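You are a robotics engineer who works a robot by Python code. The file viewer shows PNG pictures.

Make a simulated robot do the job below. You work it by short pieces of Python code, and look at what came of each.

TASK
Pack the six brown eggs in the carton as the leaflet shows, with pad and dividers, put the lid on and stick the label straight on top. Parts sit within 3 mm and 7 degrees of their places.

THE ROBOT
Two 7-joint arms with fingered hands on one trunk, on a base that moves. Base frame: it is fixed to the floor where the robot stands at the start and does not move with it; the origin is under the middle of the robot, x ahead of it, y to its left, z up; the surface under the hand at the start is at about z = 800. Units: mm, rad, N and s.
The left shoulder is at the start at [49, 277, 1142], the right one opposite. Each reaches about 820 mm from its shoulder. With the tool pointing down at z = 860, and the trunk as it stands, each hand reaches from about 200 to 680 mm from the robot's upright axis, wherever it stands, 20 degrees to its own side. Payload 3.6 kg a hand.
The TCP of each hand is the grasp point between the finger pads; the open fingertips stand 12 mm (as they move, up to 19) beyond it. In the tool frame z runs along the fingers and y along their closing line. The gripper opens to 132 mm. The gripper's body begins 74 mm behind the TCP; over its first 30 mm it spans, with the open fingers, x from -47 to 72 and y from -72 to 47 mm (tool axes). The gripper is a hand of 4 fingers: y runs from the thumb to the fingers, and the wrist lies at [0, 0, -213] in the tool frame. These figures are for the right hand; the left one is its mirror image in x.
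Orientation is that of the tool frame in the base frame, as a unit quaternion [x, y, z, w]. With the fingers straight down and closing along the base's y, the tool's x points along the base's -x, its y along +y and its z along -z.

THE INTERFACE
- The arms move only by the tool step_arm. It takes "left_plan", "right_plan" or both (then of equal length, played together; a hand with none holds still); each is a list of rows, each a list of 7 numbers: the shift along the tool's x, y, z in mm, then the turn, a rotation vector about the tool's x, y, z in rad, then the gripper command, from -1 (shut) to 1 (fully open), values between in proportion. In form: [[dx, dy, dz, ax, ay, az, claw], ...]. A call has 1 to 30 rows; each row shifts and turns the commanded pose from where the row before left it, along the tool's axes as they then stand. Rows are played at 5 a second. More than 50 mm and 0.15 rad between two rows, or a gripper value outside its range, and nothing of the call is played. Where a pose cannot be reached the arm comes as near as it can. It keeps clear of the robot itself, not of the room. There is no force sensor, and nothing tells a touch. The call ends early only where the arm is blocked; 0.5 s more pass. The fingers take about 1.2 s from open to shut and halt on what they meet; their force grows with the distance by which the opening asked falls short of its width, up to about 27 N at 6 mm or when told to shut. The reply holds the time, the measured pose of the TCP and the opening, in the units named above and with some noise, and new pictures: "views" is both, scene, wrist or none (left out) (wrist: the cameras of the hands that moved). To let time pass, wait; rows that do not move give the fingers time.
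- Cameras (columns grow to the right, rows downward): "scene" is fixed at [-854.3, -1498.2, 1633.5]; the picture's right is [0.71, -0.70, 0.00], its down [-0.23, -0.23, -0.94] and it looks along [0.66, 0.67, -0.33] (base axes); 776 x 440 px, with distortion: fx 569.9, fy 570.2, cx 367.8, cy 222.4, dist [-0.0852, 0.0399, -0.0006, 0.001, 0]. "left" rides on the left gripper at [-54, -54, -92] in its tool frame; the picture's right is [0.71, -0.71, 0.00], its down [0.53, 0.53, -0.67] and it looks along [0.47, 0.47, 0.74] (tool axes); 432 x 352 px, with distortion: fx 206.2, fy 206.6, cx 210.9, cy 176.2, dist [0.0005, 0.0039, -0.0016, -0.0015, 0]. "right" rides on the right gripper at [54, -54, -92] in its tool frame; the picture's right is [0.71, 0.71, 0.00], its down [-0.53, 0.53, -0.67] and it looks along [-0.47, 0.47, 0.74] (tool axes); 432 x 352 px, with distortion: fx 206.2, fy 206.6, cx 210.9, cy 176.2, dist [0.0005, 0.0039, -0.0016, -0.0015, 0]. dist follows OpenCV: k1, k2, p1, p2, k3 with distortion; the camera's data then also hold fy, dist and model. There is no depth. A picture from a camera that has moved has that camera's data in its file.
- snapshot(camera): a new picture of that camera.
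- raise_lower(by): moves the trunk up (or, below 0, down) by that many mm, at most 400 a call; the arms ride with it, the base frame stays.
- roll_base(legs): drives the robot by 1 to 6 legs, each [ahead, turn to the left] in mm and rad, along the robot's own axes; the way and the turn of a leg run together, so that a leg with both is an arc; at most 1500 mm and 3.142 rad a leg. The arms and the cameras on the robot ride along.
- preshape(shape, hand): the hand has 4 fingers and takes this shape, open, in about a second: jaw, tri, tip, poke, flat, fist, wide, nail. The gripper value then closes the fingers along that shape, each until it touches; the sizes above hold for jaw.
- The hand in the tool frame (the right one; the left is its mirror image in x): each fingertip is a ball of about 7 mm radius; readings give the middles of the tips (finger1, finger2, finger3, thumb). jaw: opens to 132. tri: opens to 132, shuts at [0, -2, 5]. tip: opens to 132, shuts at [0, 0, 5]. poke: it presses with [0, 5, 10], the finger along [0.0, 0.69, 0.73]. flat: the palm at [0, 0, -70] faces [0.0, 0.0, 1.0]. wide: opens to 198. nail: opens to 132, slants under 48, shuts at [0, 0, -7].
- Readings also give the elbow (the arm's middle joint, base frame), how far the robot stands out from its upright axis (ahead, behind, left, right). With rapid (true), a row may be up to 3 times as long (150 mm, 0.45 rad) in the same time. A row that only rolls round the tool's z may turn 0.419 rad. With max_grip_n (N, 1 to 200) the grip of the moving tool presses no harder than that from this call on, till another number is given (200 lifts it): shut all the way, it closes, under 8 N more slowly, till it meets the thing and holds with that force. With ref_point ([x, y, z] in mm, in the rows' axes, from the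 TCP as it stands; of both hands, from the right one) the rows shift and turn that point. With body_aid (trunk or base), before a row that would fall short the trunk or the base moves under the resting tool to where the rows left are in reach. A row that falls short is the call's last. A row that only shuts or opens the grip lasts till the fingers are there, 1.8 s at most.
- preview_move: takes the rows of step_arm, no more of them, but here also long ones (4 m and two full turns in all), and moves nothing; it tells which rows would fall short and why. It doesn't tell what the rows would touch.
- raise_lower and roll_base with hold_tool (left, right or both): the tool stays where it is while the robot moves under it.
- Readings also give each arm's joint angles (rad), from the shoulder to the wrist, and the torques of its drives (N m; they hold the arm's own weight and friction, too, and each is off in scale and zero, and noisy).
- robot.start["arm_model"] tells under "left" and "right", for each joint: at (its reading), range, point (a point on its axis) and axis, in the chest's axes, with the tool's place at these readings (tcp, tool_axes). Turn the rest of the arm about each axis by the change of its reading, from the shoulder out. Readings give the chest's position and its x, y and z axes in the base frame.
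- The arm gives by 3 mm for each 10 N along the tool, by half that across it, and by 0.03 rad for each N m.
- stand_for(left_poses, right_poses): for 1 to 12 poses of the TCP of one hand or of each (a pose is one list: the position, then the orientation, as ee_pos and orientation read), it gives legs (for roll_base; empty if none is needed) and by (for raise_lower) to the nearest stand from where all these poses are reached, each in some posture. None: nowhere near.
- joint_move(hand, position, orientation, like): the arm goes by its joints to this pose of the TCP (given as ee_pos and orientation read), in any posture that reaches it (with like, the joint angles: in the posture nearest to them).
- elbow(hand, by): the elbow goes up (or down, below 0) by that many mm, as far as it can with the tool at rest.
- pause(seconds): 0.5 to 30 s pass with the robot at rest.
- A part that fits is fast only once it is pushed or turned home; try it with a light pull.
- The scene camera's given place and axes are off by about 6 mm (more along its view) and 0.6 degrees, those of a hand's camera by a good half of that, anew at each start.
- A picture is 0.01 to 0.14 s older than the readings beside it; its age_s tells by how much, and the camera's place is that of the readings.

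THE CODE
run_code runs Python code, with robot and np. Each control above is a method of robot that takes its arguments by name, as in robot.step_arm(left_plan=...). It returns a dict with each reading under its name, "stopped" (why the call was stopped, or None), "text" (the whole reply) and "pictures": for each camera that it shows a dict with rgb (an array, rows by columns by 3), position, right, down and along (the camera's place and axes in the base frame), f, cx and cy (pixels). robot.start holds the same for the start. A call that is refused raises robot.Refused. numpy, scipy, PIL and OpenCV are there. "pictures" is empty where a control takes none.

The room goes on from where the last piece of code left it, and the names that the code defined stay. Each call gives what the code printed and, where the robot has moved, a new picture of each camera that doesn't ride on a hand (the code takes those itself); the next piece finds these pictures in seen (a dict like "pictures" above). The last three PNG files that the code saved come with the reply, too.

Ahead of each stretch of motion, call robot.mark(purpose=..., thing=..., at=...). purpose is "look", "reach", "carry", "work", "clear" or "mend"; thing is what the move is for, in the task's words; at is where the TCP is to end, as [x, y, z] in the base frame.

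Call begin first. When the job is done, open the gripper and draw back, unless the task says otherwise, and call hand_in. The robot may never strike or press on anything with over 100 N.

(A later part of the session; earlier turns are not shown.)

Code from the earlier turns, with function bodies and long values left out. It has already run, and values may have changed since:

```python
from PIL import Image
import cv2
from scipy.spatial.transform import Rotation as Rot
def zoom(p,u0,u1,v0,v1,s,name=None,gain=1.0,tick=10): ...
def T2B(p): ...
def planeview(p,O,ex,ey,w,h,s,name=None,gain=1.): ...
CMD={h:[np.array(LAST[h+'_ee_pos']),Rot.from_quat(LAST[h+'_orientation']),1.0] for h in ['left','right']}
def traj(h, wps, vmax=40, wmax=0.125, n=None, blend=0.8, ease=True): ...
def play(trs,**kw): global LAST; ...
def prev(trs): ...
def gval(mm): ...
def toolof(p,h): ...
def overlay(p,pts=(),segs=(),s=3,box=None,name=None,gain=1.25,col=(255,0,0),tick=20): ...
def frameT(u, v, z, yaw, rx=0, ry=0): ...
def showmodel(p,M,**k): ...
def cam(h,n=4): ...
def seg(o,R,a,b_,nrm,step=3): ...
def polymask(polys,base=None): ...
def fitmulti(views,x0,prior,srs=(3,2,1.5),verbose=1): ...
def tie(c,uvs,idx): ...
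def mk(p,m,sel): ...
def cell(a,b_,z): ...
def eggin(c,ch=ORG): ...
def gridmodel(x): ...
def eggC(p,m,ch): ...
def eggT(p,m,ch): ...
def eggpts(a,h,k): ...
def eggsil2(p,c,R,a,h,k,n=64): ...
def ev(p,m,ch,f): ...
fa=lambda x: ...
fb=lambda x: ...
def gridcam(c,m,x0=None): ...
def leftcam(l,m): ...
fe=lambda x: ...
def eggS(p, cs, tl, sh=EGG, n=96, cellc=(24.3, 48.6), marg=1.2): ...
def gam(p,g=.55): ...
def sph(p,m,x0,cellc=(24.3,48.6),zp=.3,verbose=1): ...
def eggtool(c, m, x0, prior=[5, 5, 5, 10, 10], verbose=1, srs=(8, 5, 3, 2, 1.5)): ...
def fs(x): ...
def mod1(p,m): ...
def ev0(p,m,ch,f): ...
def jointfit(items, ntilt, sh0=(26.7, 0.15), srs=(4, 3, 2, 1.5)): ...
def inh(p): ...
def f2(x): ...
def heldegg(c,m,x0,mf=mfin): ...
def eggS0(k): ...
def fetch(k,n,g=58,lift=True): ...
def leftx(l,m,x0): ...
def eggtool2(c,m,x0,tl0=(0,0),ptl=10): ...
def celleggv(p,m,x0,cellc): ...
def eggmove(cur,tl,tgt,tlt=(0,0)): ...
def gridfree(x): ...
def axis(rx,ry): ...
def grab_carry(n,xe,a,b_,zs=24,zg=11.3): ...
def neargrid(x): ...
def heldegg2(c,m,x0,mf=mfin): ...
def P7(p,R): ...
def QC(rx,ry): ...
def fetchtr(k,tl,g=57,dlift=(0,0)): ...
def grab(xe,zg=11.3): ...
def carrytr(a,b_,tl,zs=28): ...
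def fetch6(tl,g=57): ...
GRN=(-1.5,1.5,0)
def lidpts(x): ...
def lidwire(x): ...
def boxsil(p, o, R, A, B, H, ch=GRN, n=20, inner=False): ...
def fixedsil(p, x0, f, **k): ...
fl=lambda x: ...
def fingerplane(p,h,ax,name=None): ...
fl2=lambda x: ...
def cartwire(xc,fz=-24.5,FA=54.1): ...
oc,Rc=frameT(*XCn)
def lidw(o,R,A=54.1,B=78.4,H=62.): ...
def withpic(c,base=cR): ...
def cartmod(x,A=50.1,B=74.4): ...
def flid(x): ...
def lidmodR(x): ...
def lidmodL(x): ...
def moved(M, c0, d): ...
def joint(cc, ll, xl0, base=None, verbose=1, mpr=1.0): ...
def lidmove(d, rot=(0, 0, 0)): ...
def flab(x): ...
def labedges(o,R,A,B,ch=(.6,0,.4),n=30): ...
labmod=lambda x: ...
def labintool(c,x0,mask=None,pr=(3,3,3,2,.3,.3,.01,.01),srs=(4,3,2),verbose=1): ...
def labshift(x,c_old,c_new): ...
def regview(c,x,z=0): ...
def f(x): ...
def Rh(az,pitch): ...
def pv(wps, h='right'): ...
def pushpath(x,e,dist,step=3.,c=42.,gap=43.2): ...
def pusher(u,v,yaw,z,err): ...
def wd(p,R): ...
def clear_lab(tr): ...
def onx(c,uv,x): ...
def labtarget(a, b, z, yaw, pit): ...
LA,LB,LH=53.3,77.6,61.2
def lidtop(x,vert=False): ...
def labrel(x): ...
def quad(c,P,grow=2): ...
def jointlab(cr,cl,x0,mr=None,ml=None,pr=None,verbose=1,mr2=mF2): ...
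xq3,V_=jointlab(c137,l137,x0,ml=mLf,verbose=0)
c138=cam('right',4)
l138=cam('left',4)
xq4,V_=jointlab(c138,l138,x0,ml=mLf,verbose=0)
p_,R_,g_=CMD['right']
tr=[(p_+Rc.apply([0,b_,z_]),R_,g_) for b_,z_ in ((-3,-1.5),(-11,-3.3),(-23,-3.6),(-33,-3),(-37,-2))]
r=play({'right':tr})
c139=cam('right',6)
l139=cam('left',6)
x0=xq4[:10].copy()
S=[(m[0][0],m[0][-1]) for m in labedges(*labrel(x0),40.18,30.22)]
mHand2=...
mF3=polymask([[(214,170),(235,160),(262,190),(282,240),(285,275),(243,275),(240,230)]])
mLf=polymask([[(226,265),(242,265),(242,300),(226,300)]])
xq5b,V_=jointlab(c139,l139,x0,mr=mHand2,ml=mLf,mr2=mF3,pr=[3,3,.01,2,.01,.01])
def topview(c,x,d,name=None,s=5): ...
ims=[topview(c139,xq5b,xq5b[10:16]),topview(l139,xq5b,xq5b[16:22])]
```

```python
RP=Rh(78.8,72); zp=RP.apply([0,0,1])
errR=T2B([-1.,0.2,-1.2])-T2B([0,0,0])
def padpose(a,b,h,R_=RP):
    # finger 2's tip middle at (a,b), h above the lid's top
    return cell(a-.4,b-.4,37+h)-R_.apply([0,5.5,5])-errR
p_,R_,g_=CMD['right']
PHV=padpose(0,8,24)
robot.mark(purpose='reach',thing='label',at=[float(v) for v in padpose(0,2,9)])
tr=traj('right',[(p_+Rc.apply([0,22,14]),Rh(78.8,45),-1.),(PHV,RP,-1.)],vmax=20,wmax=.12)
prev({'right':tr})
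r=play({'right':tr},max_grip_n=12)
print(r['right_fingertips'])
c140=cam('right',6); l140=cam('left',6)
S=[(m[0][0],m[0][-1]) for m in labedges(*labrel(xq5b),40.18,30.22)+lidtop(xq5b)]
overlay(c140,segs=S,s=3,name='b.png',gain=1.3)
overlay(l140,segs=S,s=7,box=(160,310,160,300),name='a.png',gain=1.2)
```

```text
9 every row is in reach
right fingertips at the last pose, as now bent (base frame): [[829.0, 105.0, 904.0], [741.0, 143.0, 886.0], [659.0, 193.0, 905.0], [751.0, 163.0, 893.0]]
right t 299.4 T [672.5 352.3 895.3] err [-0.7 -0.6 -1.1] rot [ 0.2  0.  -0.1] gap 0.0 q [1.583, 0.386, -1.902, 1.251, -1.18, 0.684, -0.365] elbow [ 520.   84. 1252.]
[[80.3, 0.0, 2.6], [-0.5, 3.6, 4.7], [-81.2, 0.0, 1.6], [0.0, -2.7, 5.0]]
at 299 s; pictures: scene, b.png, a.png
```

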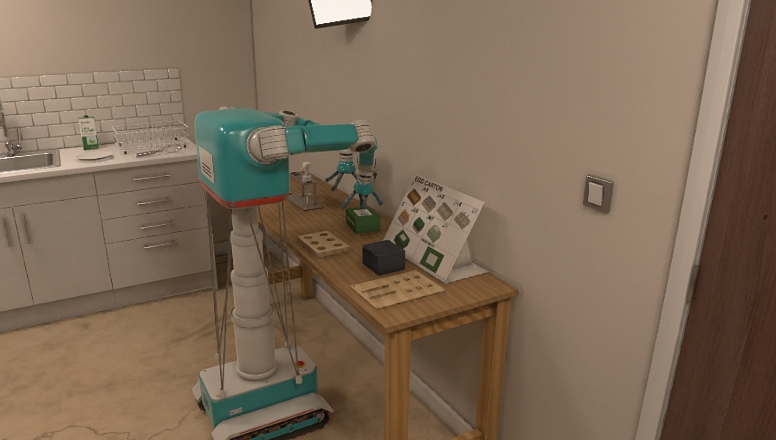

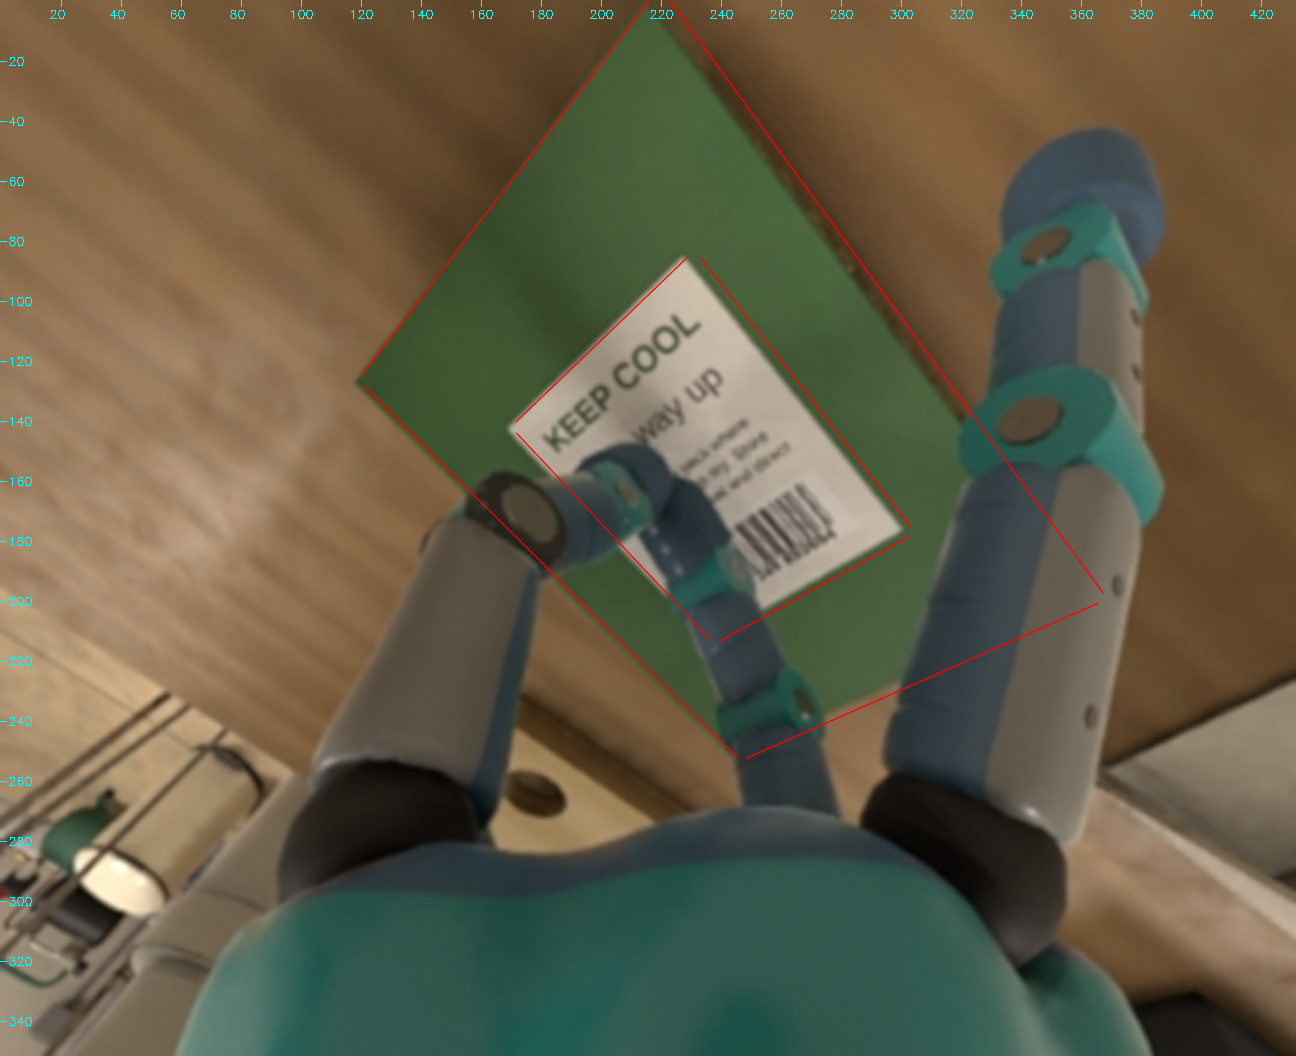

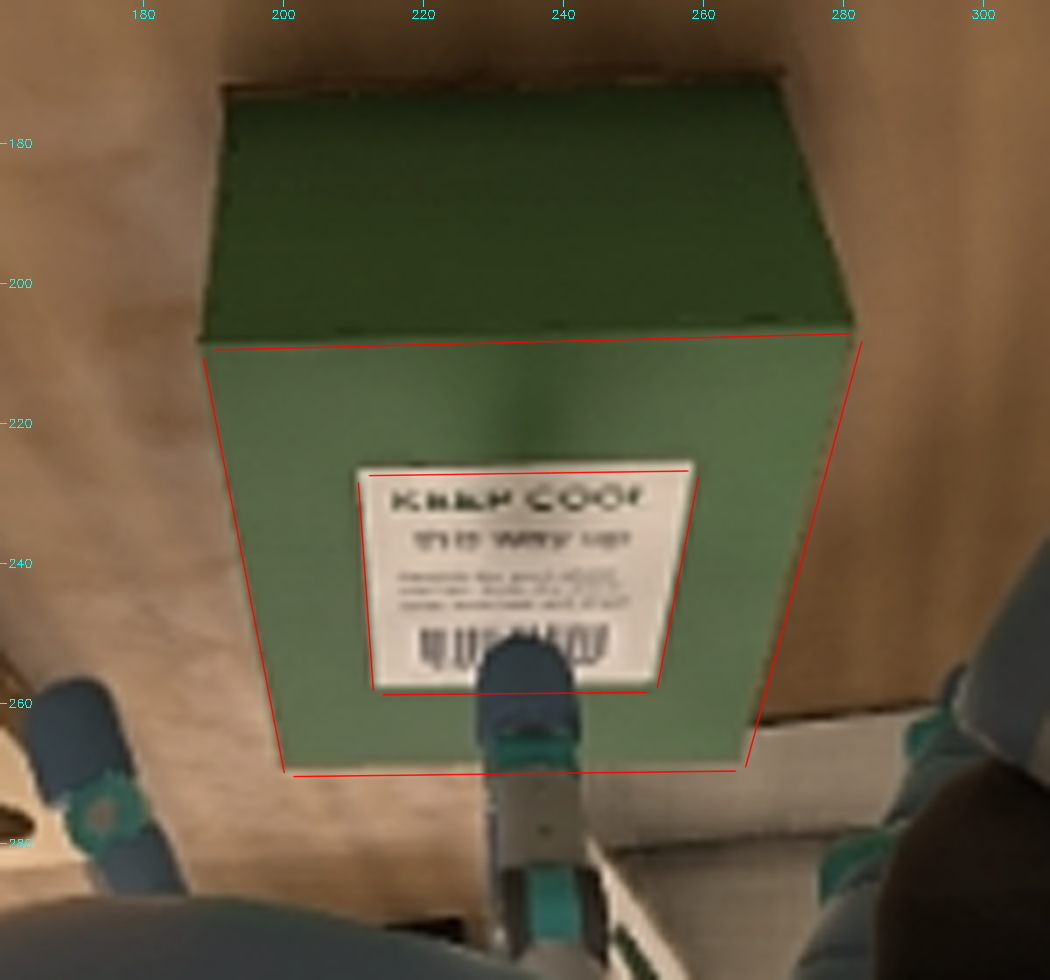

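```python
mHand3=polymask([[(138,178),(160,154),(188,154),(200,145),(215,144),(227,155),(238,165),(250,180),(262,215),(276,228),(282,275),(240,275),(236,235),(222,195),(210,185),(183,196),(168,280),(90,280)],[(332,60),(326,120),(316,140),(318,165),(292,245),(285,275),(432,352),(432,30)]])
def topmod(x):
    o,R=frameT(*x[:4]); R=R*Rot.from_rotvec(np.radians([x[4],x[5],0])); A_,B_=x[6],x[7]; M=[]
    for a,b_,n_ in (((-A_,-B_+2,0),(-A_,B_-2,0),(-1,0,0)),((A_,-B_+2,0),(A_,B_-2,0),(1,0,0)),((-A_+2,-B_,0),(A_-2,-B_,0),(0,-1,0)),((-A_+2,B_,0),(A_-2,B_,0),(0,1,0))):
        M.append((*seg(o,R,a,b_,n_,-60),-1,'step',GRN))
    Rl=R*Rot.from_euler('z',np.radians(90+x[10]))
    return M+labedges(o+R.apply([x[8],x[9],.5]),Rl,x[11],x[11]-10,ch=(1,0,0),n=40)
def topfit(c,m,x0=None,name='b.png'):
    x0=np.r_[669.5,342.5,864.5,-11.2,0,0,53.3,77.6,0,2,-.6,40.15] if x0 is None else x0
    x=fitmulti([(c,m,topmod)],x0,[3,3,3,1,.3,.3,.5,.5,3,3,2,.2],srs=(7,5,3,2))
    showmodel(c,topmod(x),s=4,box=(100,380,0,270),name=name,gain=1.3); return x
xt=topfit(c140,mHand3)
tp,tR=toolof(c140['raw'],'right'); o,R=frameT(*xt[:4])
for q in r['right_fingertips']: print(R.inv().apply(tp+tR.apply(q)-o).round(1))
```

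```text
fit [668.6  344.41 863.67 -10.95  -0.19   0.    53.76  77.69   0.26   1.83  -0.37  40.21] sd [0.22 0.11 0.45 0.05 0.1  0.15 0.19 0.25 0.08 0.09 0.07 0.12] [(40, -0.0), (38, -0.0), (11, 0.0), (60, -0.0), (25, 0.0), (40, 0.0), (40, -0.0), (14, -0.1)]
[80.6  9.  30.1]
[-0.2  6.7 27. ]
[-80.9   9.7  31.2]
[ 0.3 12.8 28.7]
at 299 s; pictures: b.png
```

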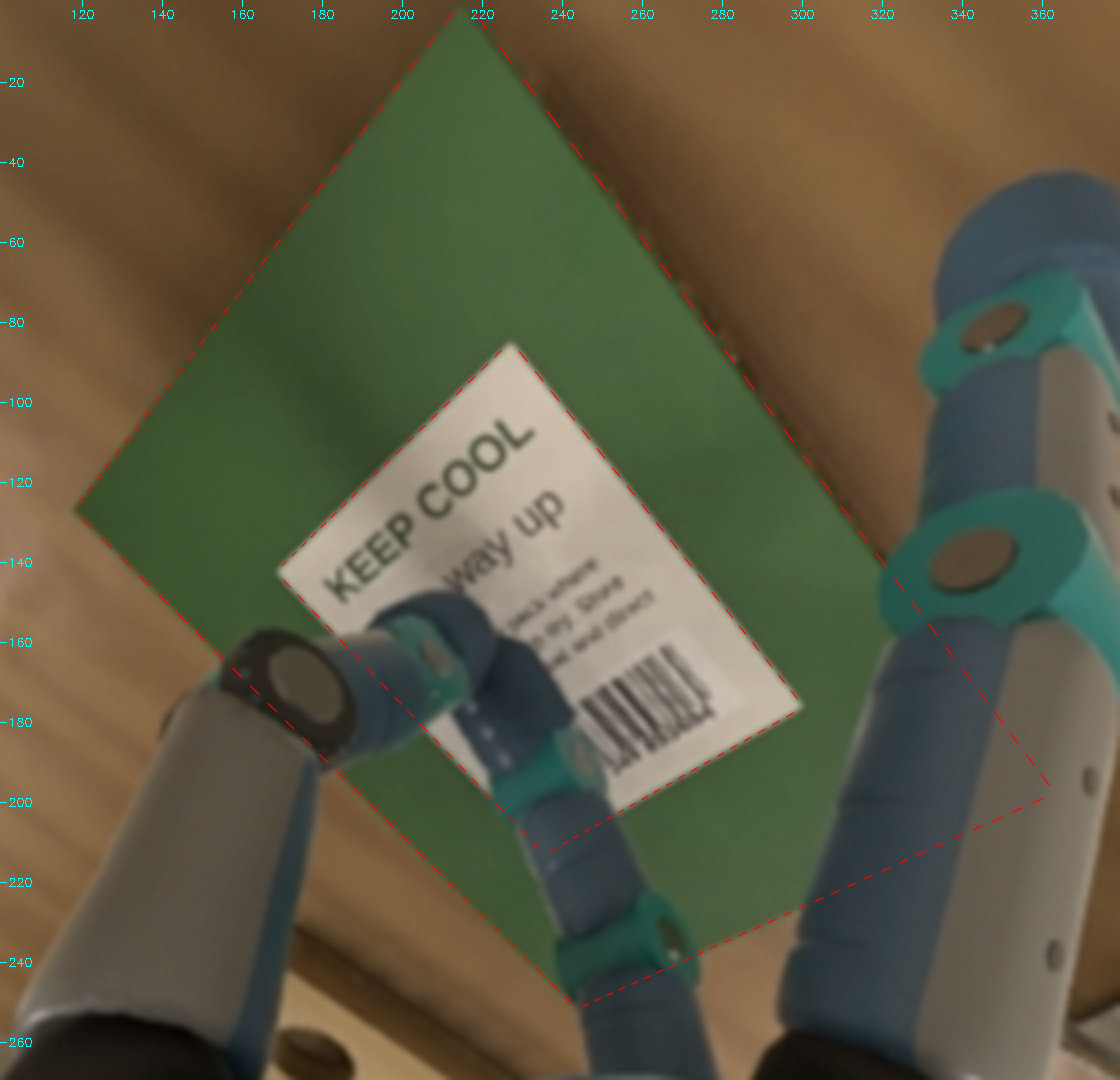

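```python
p_,R_,g_=CMD['right']
pc=p_+Rc.apply([.3,-4.9,-17.])
robot.mark(purpose='work',thing='label',at=[float(v) for v in pc])
tr=[(p_+Rc.apply([.1,-2,-5]),R_,-1.),(p_+Rc.apply([.3,-4.5,-11]),R_,-1.),(pc+[0,0,2.],R_,-1.),(pc+[0,0,-.5],R_,-1.),(pc+[0,0,-2.5],R_,-1.),(pc+[0,0,-4.5],R_,-1.),(pc+[0,0,-4.5],R_,-1.),(pc+[0,0,-4.5],R_,-1.)]
r=play({'right':tr})
print(r['right_fingertips'],r['right_joint torques'])
c141=cam('right',6); l141=cam('left',6)
zoom(l141,160,310,160,300,7,'a.png',1.2)
x0=xt.copy()
xt2=topfit(c141,mHand3,x0)
tp,tR=toolof(c141['raw'],'right'); o,R=frameT(*xt2[:4])
for q in r['right_fingertips']: print(R.inv().apply(tp+tR.apply(q)-o).round(1))
```

```text
right t 301.1 T [673.2 347.1 877.4] err [ 0.7 -1.   2.5] rot [ 0.4 -0.1 -0.1] gap 0.0 q [1.543, 0.375, -1.909, 1.223, -1.194, 0.663, -0.386] elbow [ 525.   81. 1237.]
[[75.3, 0.7, 3.2], [0.4, 3.1, 4.0], [-75.7, 0.1, 2.9], [-0.4, -4.2, 4.8]] [11.19, 3.87, 2.71, -0.77, -0.12, -0.33, 0.06]
fit [668.77 345.16 863.94 -11.07  -0.28  -0.02  54.    77.82   0.1    1.86  -0.38  40.25] sd [0.22 0.1  0.38 0.05 0.08 0.11 0.19 0.25 0.06 0.09 0.07 0.12] [(44, -0.0), (33, 0.0), (8, -0.0), (55, 0.0), (21, 0.0), (40, 0.0), (40, -0.0), (21, -0.0)]
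[77.1  3.4 11.2]
[2.2 1.7 9.6]
[-73.8   4.5  11.5]
[ 1.5  8.9 11.2]
at 301 s; pictures: scene, a.png, b.png
```

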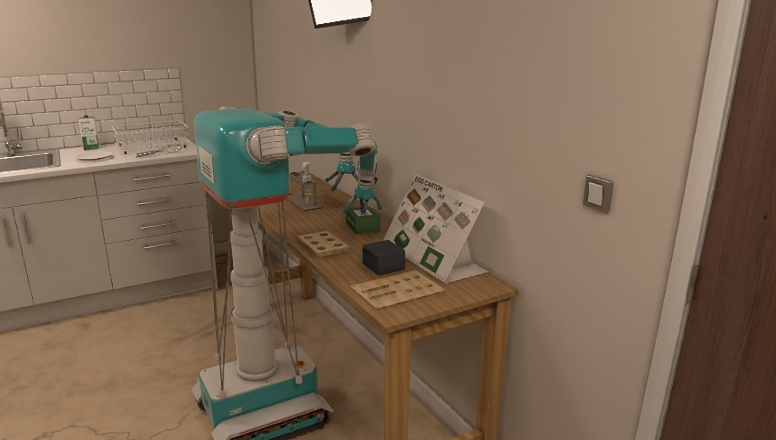

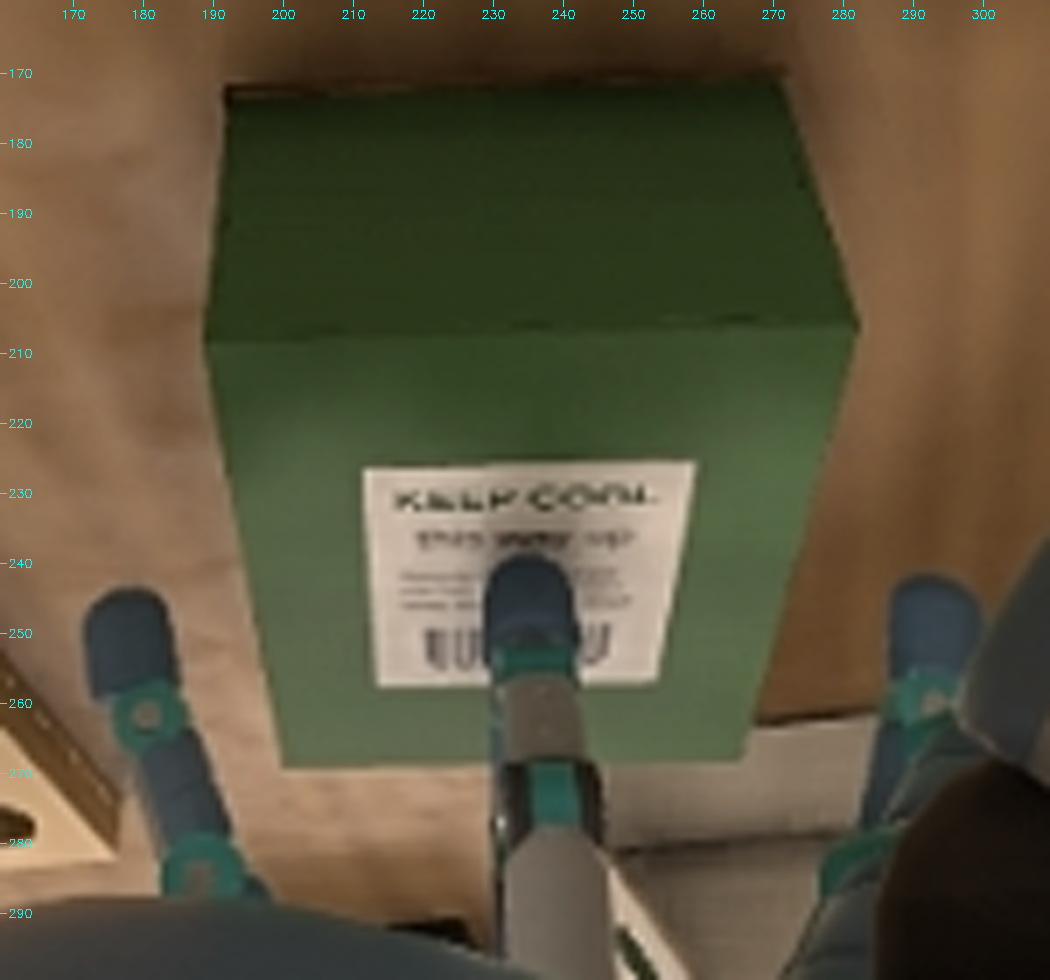

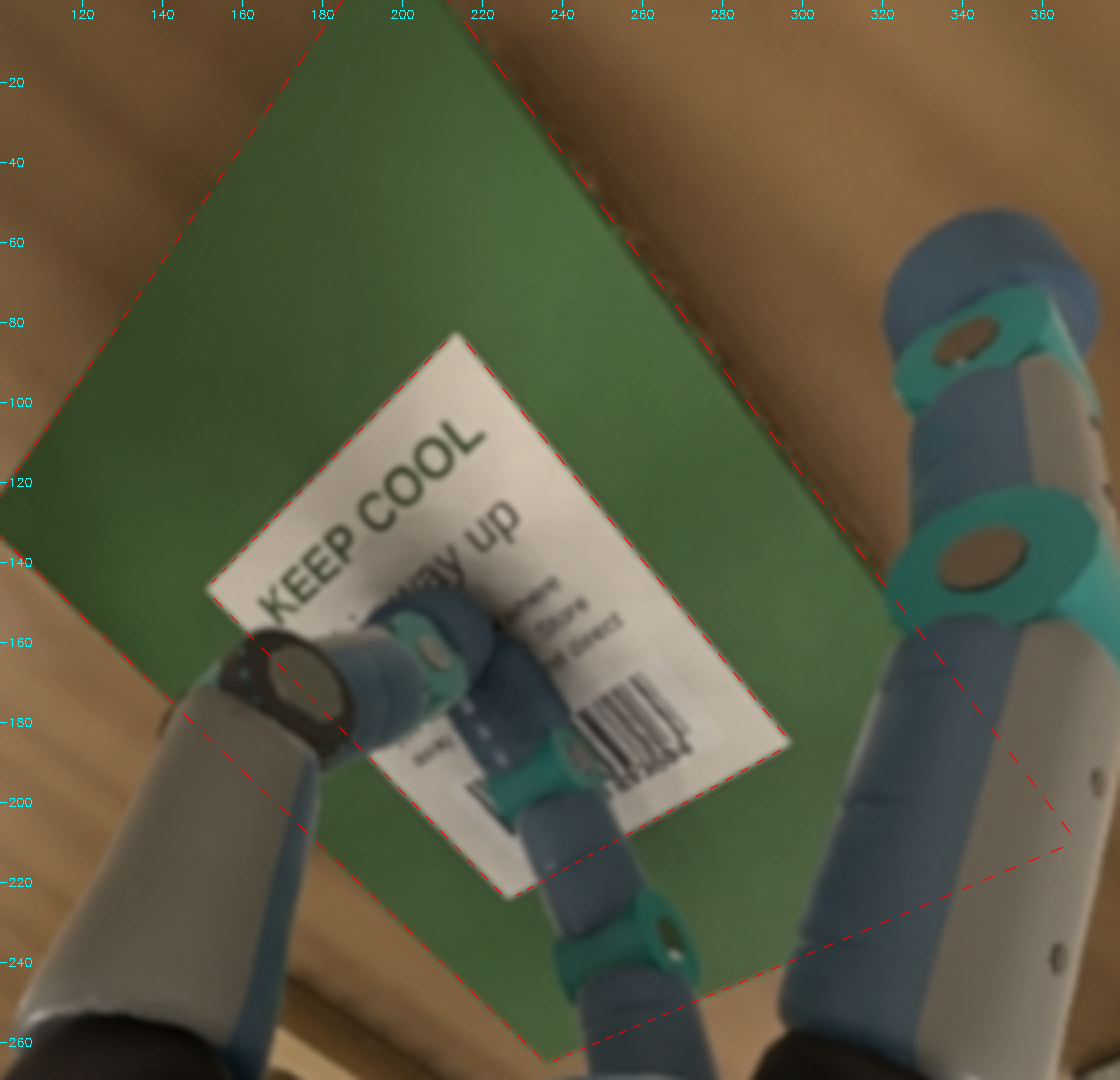

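```python
p_,R_,g_=CMD['right']
# free commanded height at which the tip just touches the label
zt_=p_[2]+3.6
pe=p_+Rc.apply([-1.5,48.5,0]); pe[2]=zt_-.6-1.1
trr=[(p_+[0,0,-1.6],R_,-1.),(p_+[0,0,-1.6],R_,-1.),(p_+[0,0,2],R_,-1.)]
CMD0=list(CMD['right']); CMD['right']=list(trr[-1])
trr+=traj('right',[(p_+[0,0,11],None,None,6),(pe+[0,0,8],None,None,16),(pe,None,None,3.5)])
CMD['right']=CMD0
POL2=T2B([680,590,945.])
trl=traj('left',[(POL2,None,None)],n=8)
prev({'right':trr,'left':trl})
robot.mark(purpose='work',thing='label',at=[float(v) for v in pe])
r=play({'right':trr,'left':trl})
print(r['right_fingertips'],r['right_joint torques'])
c142=cam('right',6); l142=cam('left',6)
zoom(l142,160,310,160,300,7,'a.png',1.2)
overlay(c142,segs=[(m[0][0],m[0][-1]) for m in topmod(xt2)],s=3,name='b.png',gain=1.3)
```

```text
12 every row is in reach
left fingertips at the last pose, as now bent (base frame): [[792.0, 476.0, 965.0], [717.0, 349.0, 963.0], [844.0, 274.0, 961.0], [920.0, 401.0, 964.0]]
right fingertips at the last pose, as now bent (base frame): [[832.0, 157.0, 872.0], [764.0, 189.0, 871.0], [698.0, 227.0, 872.0], [767.0, 196.0, 872.0]]
right t 303.7 T [680.9 397.4 877.7] err [0.4 1.5 0.9] rot [ 0.  0. -0.] gap 0.0 q [1.527, 0.215, -1.859, 1.012, -1.157, 0.749, -0.422] elbow [ 516.  131. 1215.]
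left t 303.7 T [679.  587.9 946.2] err [-1.  -2.1  1.2] rot [ 0.  -0.3 -0.1] gap 196.0 q [1.297, 0.812, -1.372, 1.433, -1.637, 1.375, 1.403] elbow [ 477.  779. 1224.]
[[75.3, 0.7, 3.2], [0.1, 4.2, 4.6], [-75.7, 0.1, 2.9], [-0.4, -4.2, 4.8]] [12.51, 3.6, 3.12, -1.39, -0.03, -0.38, 0.12]
at 304 s; pictures: scene, a.png, b.png
```

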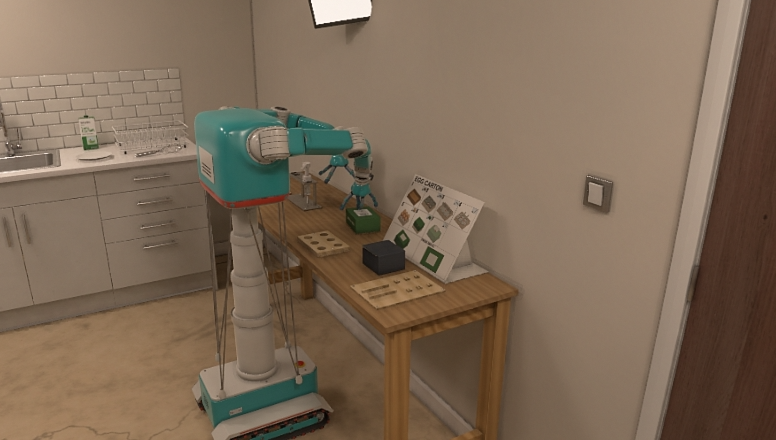

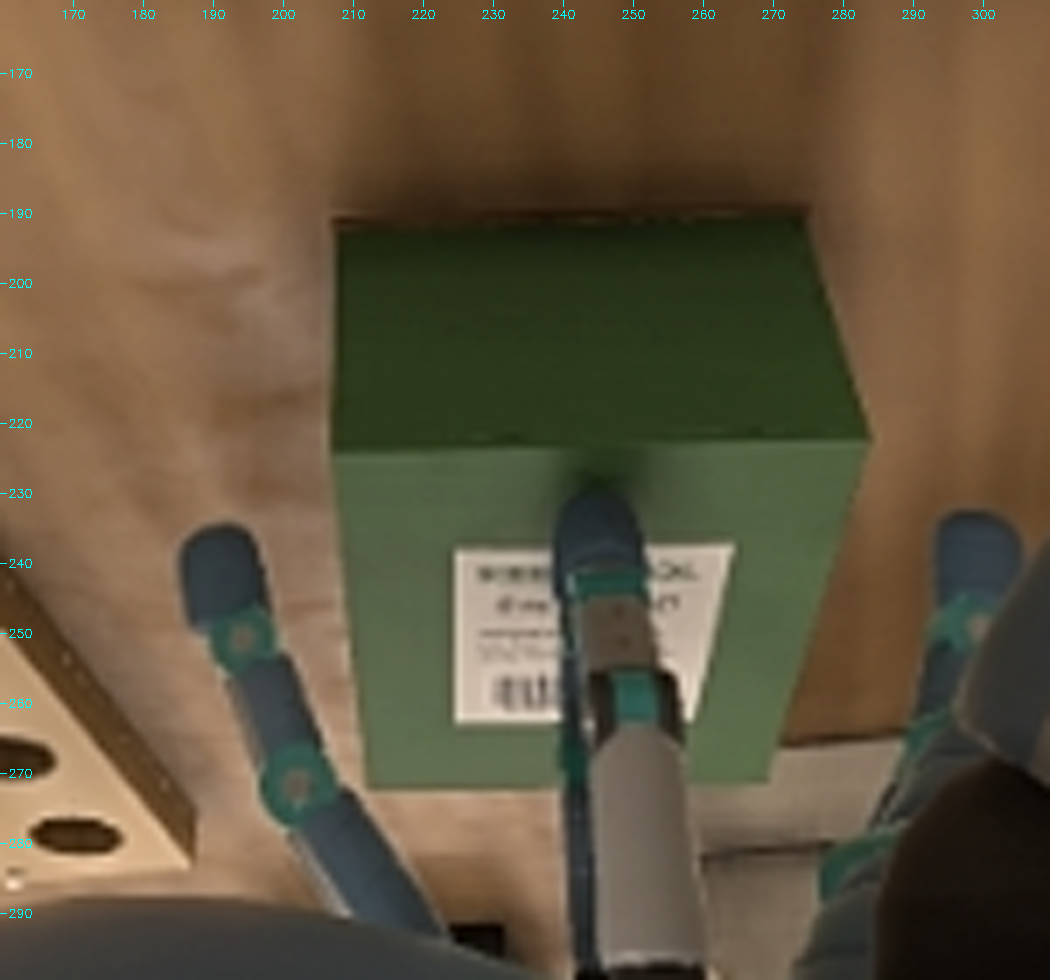

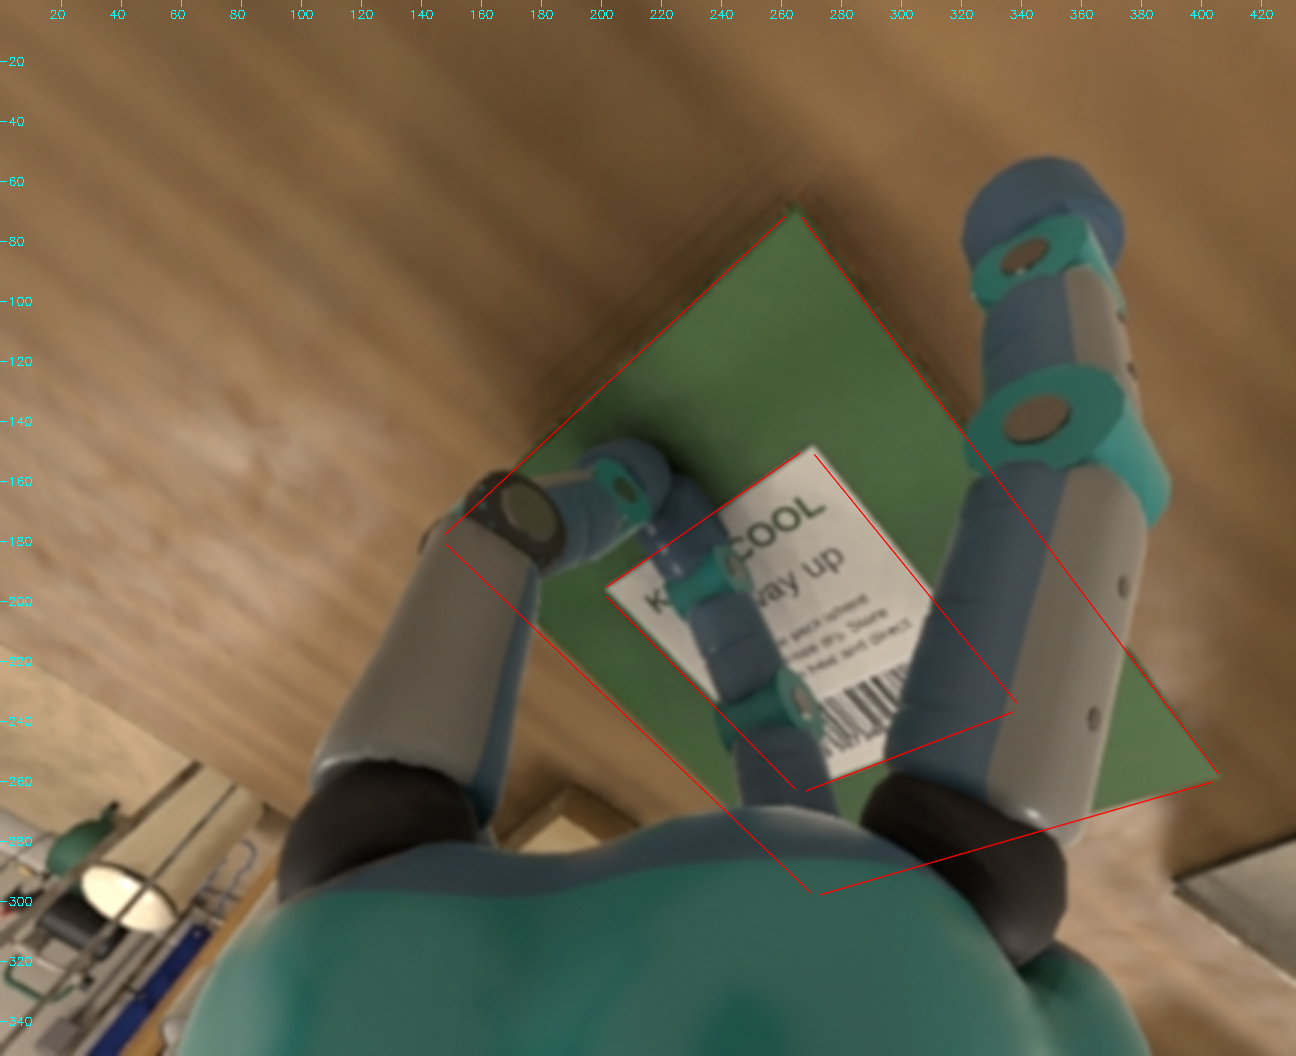

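```python
mHand4=mHand3.copy(); mHand4[225:275,372:412]=0; mHand4[262:280,366:380]=0
def topfit2(c,x0,name='b.png'):
    x=fitmulti([(c,mHand4,topmod)],x0,[3,3,3,1,.3,.3,.05,.05,3,3,2,.03],srs=(5,3,2))
    showmodel(c,topmod(x),s=4,box=(130,420,50,290),name=name,gain=1.3)
    tp,tR=toolof(c['raw'],'right'); o,R=frameT(*x[:4]); R=R*Rot.from_rotvec(np.radians([x[4],x[5],0]))
    for q in ([0,4.2,4.6],[0,-4.2,4.8]): print(R.inv().apply(tp+tR.apply(q)-o).round(1))
    return x
xt3=topfit2(c142,xt2)
```

```text
fit [669.45 345.54 863.37 -11.18  -0.12  -0.63  53.95  77.84   0.49   0.96  -0.18  40.26] sd [0.05 0.06 0.12 0.03 0.12 0.13 0.04 0.05 0.08 0.09 0.11 0.03] [(28, 0.1), (31, 0.1), (14, -0.0), (43, 0.0), (5, 0.1), (23, 0.0), (20, -0.0), (18, -0.1)]
[ 0.7 49.7  8.5]
[ 0.8 57.7 10.9]
at 304 s; pictures: b.png
```

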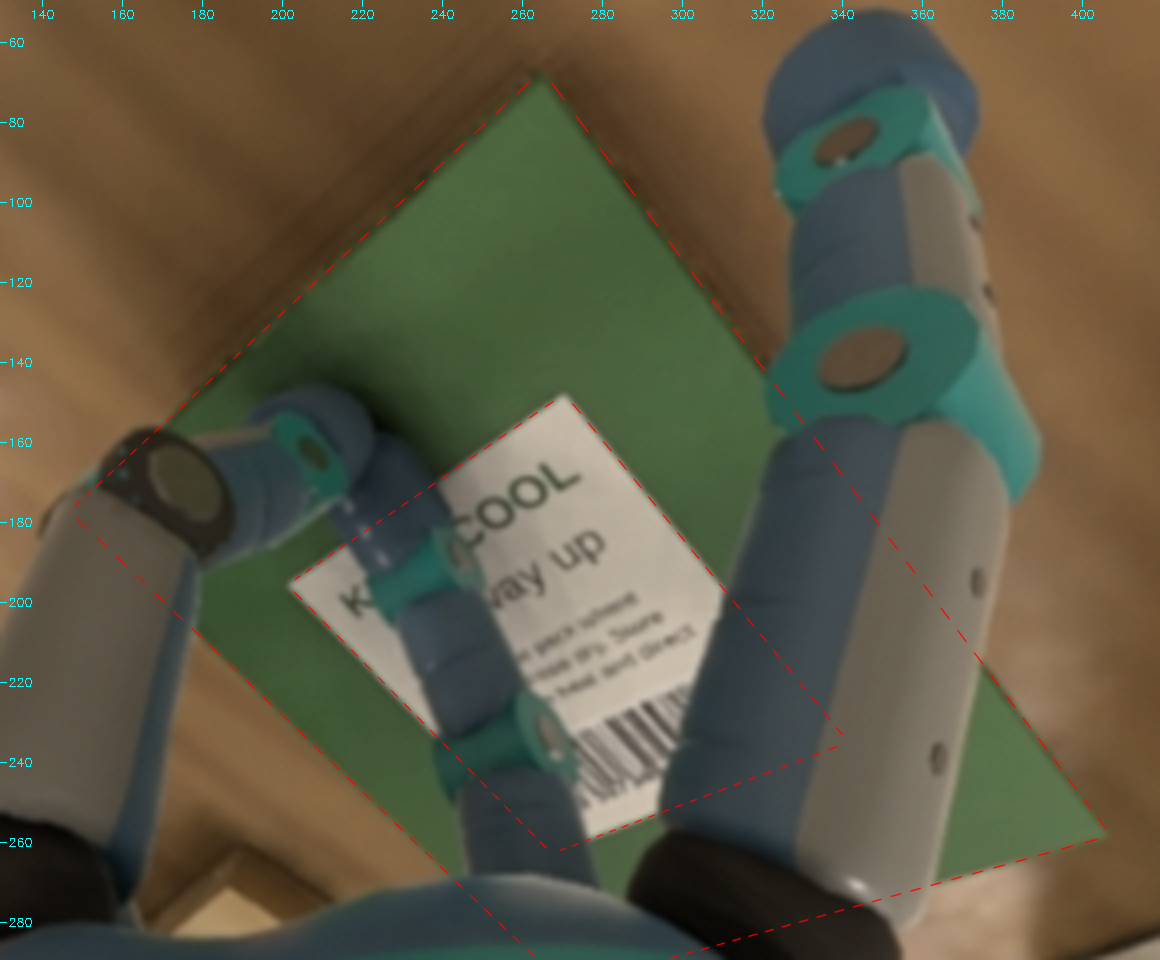

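```python
p_,R_,g_=CMD['right']
r=play({'right':[(p_+Rc.apply([0,b_,.5]),R_,-1.) for b_ in (-2,-4.5,-7,-8.5)]})
print(r['right_fingertips'],r['right_joint torques'])
c143=cam('right',6); l143=cam('left',6)
xt4=topfit2(c143,xt3)
Image.fromarray(np.hstack([zoom(l142,200,290,185,280,8,None,1.2),zoom(l143,200,290,185,280,8,None,1.2)])).save('a.png')
```

```text
right t 304.7 T [679.1 389.4 877. ] err [ 0.3  1.8 -0.3] rot [ 0.  0. -0.] gap 0.0 q [1.531, 0.243, -1.866, 1.054, -1.166, 0.733, -0.412] elbow [ 519.  120. 1222.]
[[75.3, 0.7, 3.2], [0.3, 2.9, 4.1], [-75.7, 0.1, 2.9], [-0.4, -4.2, 4.8]] [12.04, 4.94, 2.81, -1.06, -0.13, 0.07, 0.06]
fit [669.71 343.72 863.51 -11.18   0.01  -0.43  53.92  77.83   0.42   1.72  -0.22  40.29] sd [0.05 0.05 0.11 0.03 0.11 0.12 0.04 0.05 0.07 0.09 0.12 0.03] [(29, 0.0), (31, 0.0), (11, 0.0), (60, 0.0), (7, -0.0), (15, -0.0), (24, -0.0), (21, -0.1)]
[ 0.8 42.6  8.3]
[ 0.8 50.7 10.7]
at 305 s; pictures: scene, b.png, a.png
```

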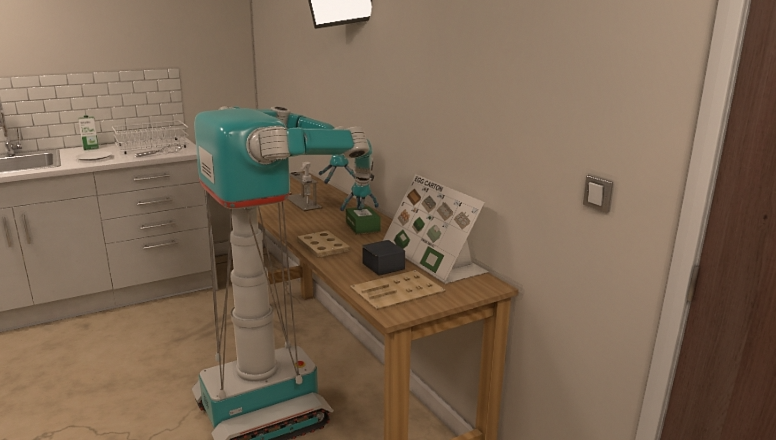

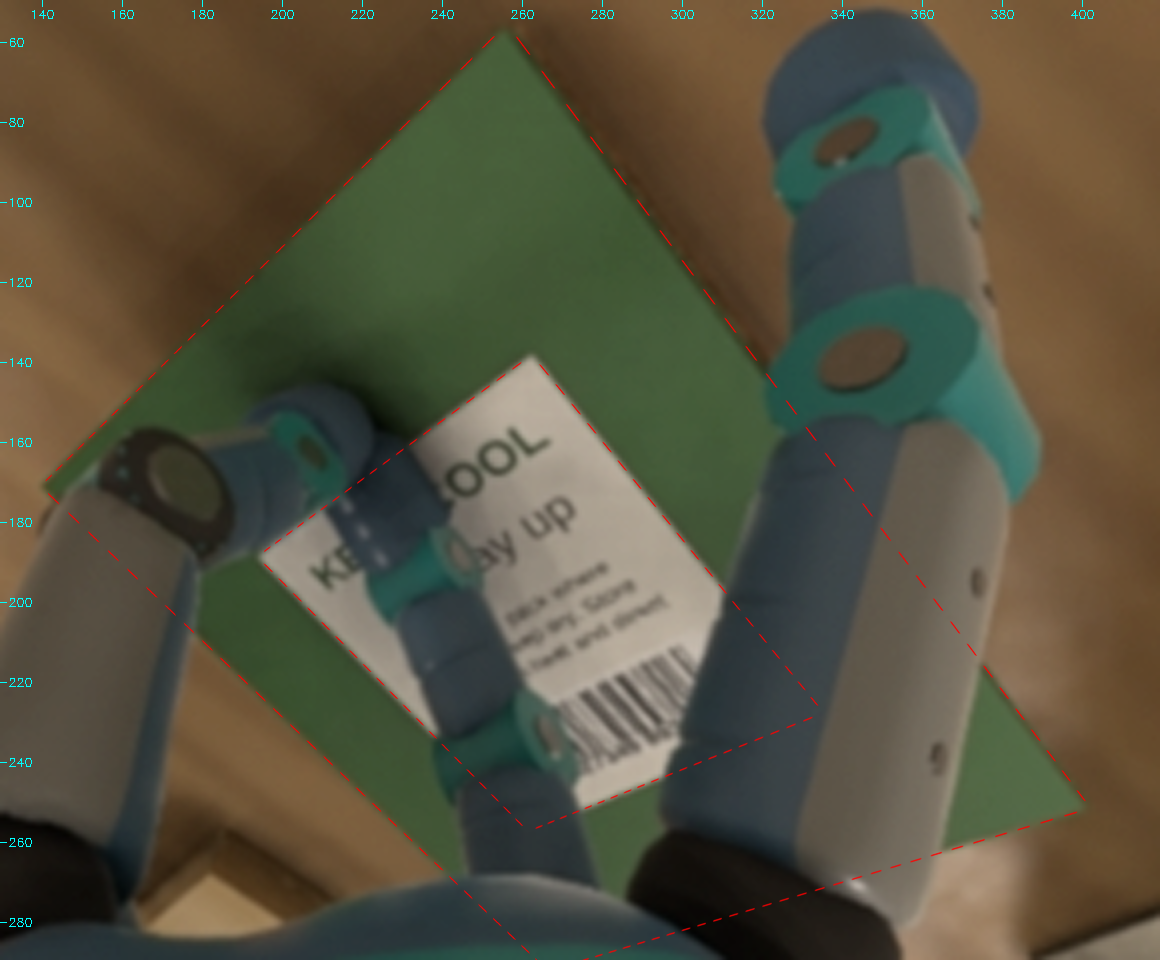

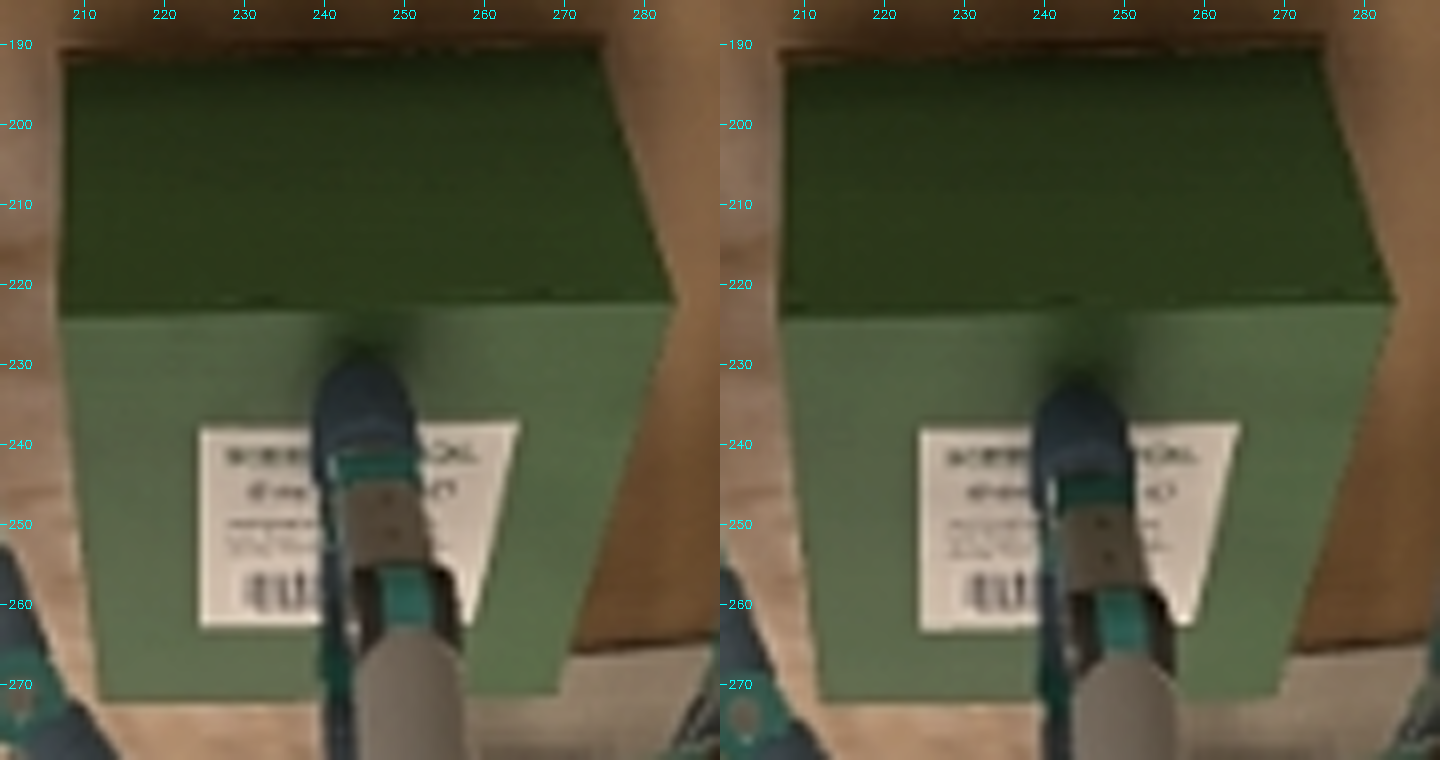

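```python
p_,R_,g_=CMD['right']
r=play({'right':[(p_+Rc.apply([0,b_,0]),R_,-1.) for b_ in (-1.6,-3.2)]})
print(r['right_fingertips'],r['right_joint torques'])
c144=cam('right',6); l144=cam('left',6)
xt5=topfit2(c144,xt4)
Image.fromarray(np.hstack([zoom(l142,200,290,185,280,8,None,1.2),zoom(l144,200,290,185,280,8,None,1.2)])).save('a.png')
```

```text
right t 305.5 T [678.1 386.  876.8] err [-0.1  1.5 -0.5] rot [ 0.  0. -0.] gap 0.0 q [1.532, 0.253, -1.869, 1.068, -1.169, 0.73, -0.408] elbow [ 517.  118. 1224.]
[[75.3, 0.7, 3.2], [0.3, 2.9, 4.1], [-75.7, 0.1, 2.9], [-0.4, -4.2, 4.8]] [11.65, 5.1, 2.82, -1.83, -0.21, -0.01, 0.04]
fit [669.37 344.2  863.63 -11.19  -0.08  -0.3   53.93  77.81   0.38   1.72  -0.25  40.3 ] sd [0.05 0.05 0.11 0.03 0.11 0.12 0.04 0.05 0.07 0.09 0.12 0.02] [(30, 0.0), (31, -0.0), (9, 0.0), (60, -0.0), (8, -0.0), (15, -0.0), (25, -0.0), (21, 0.0)]
[ 0.8 39.6  8.3]
[ 0.8 47.6 10.7]
at 306 s; pictures: scene, b.png, a.png
```

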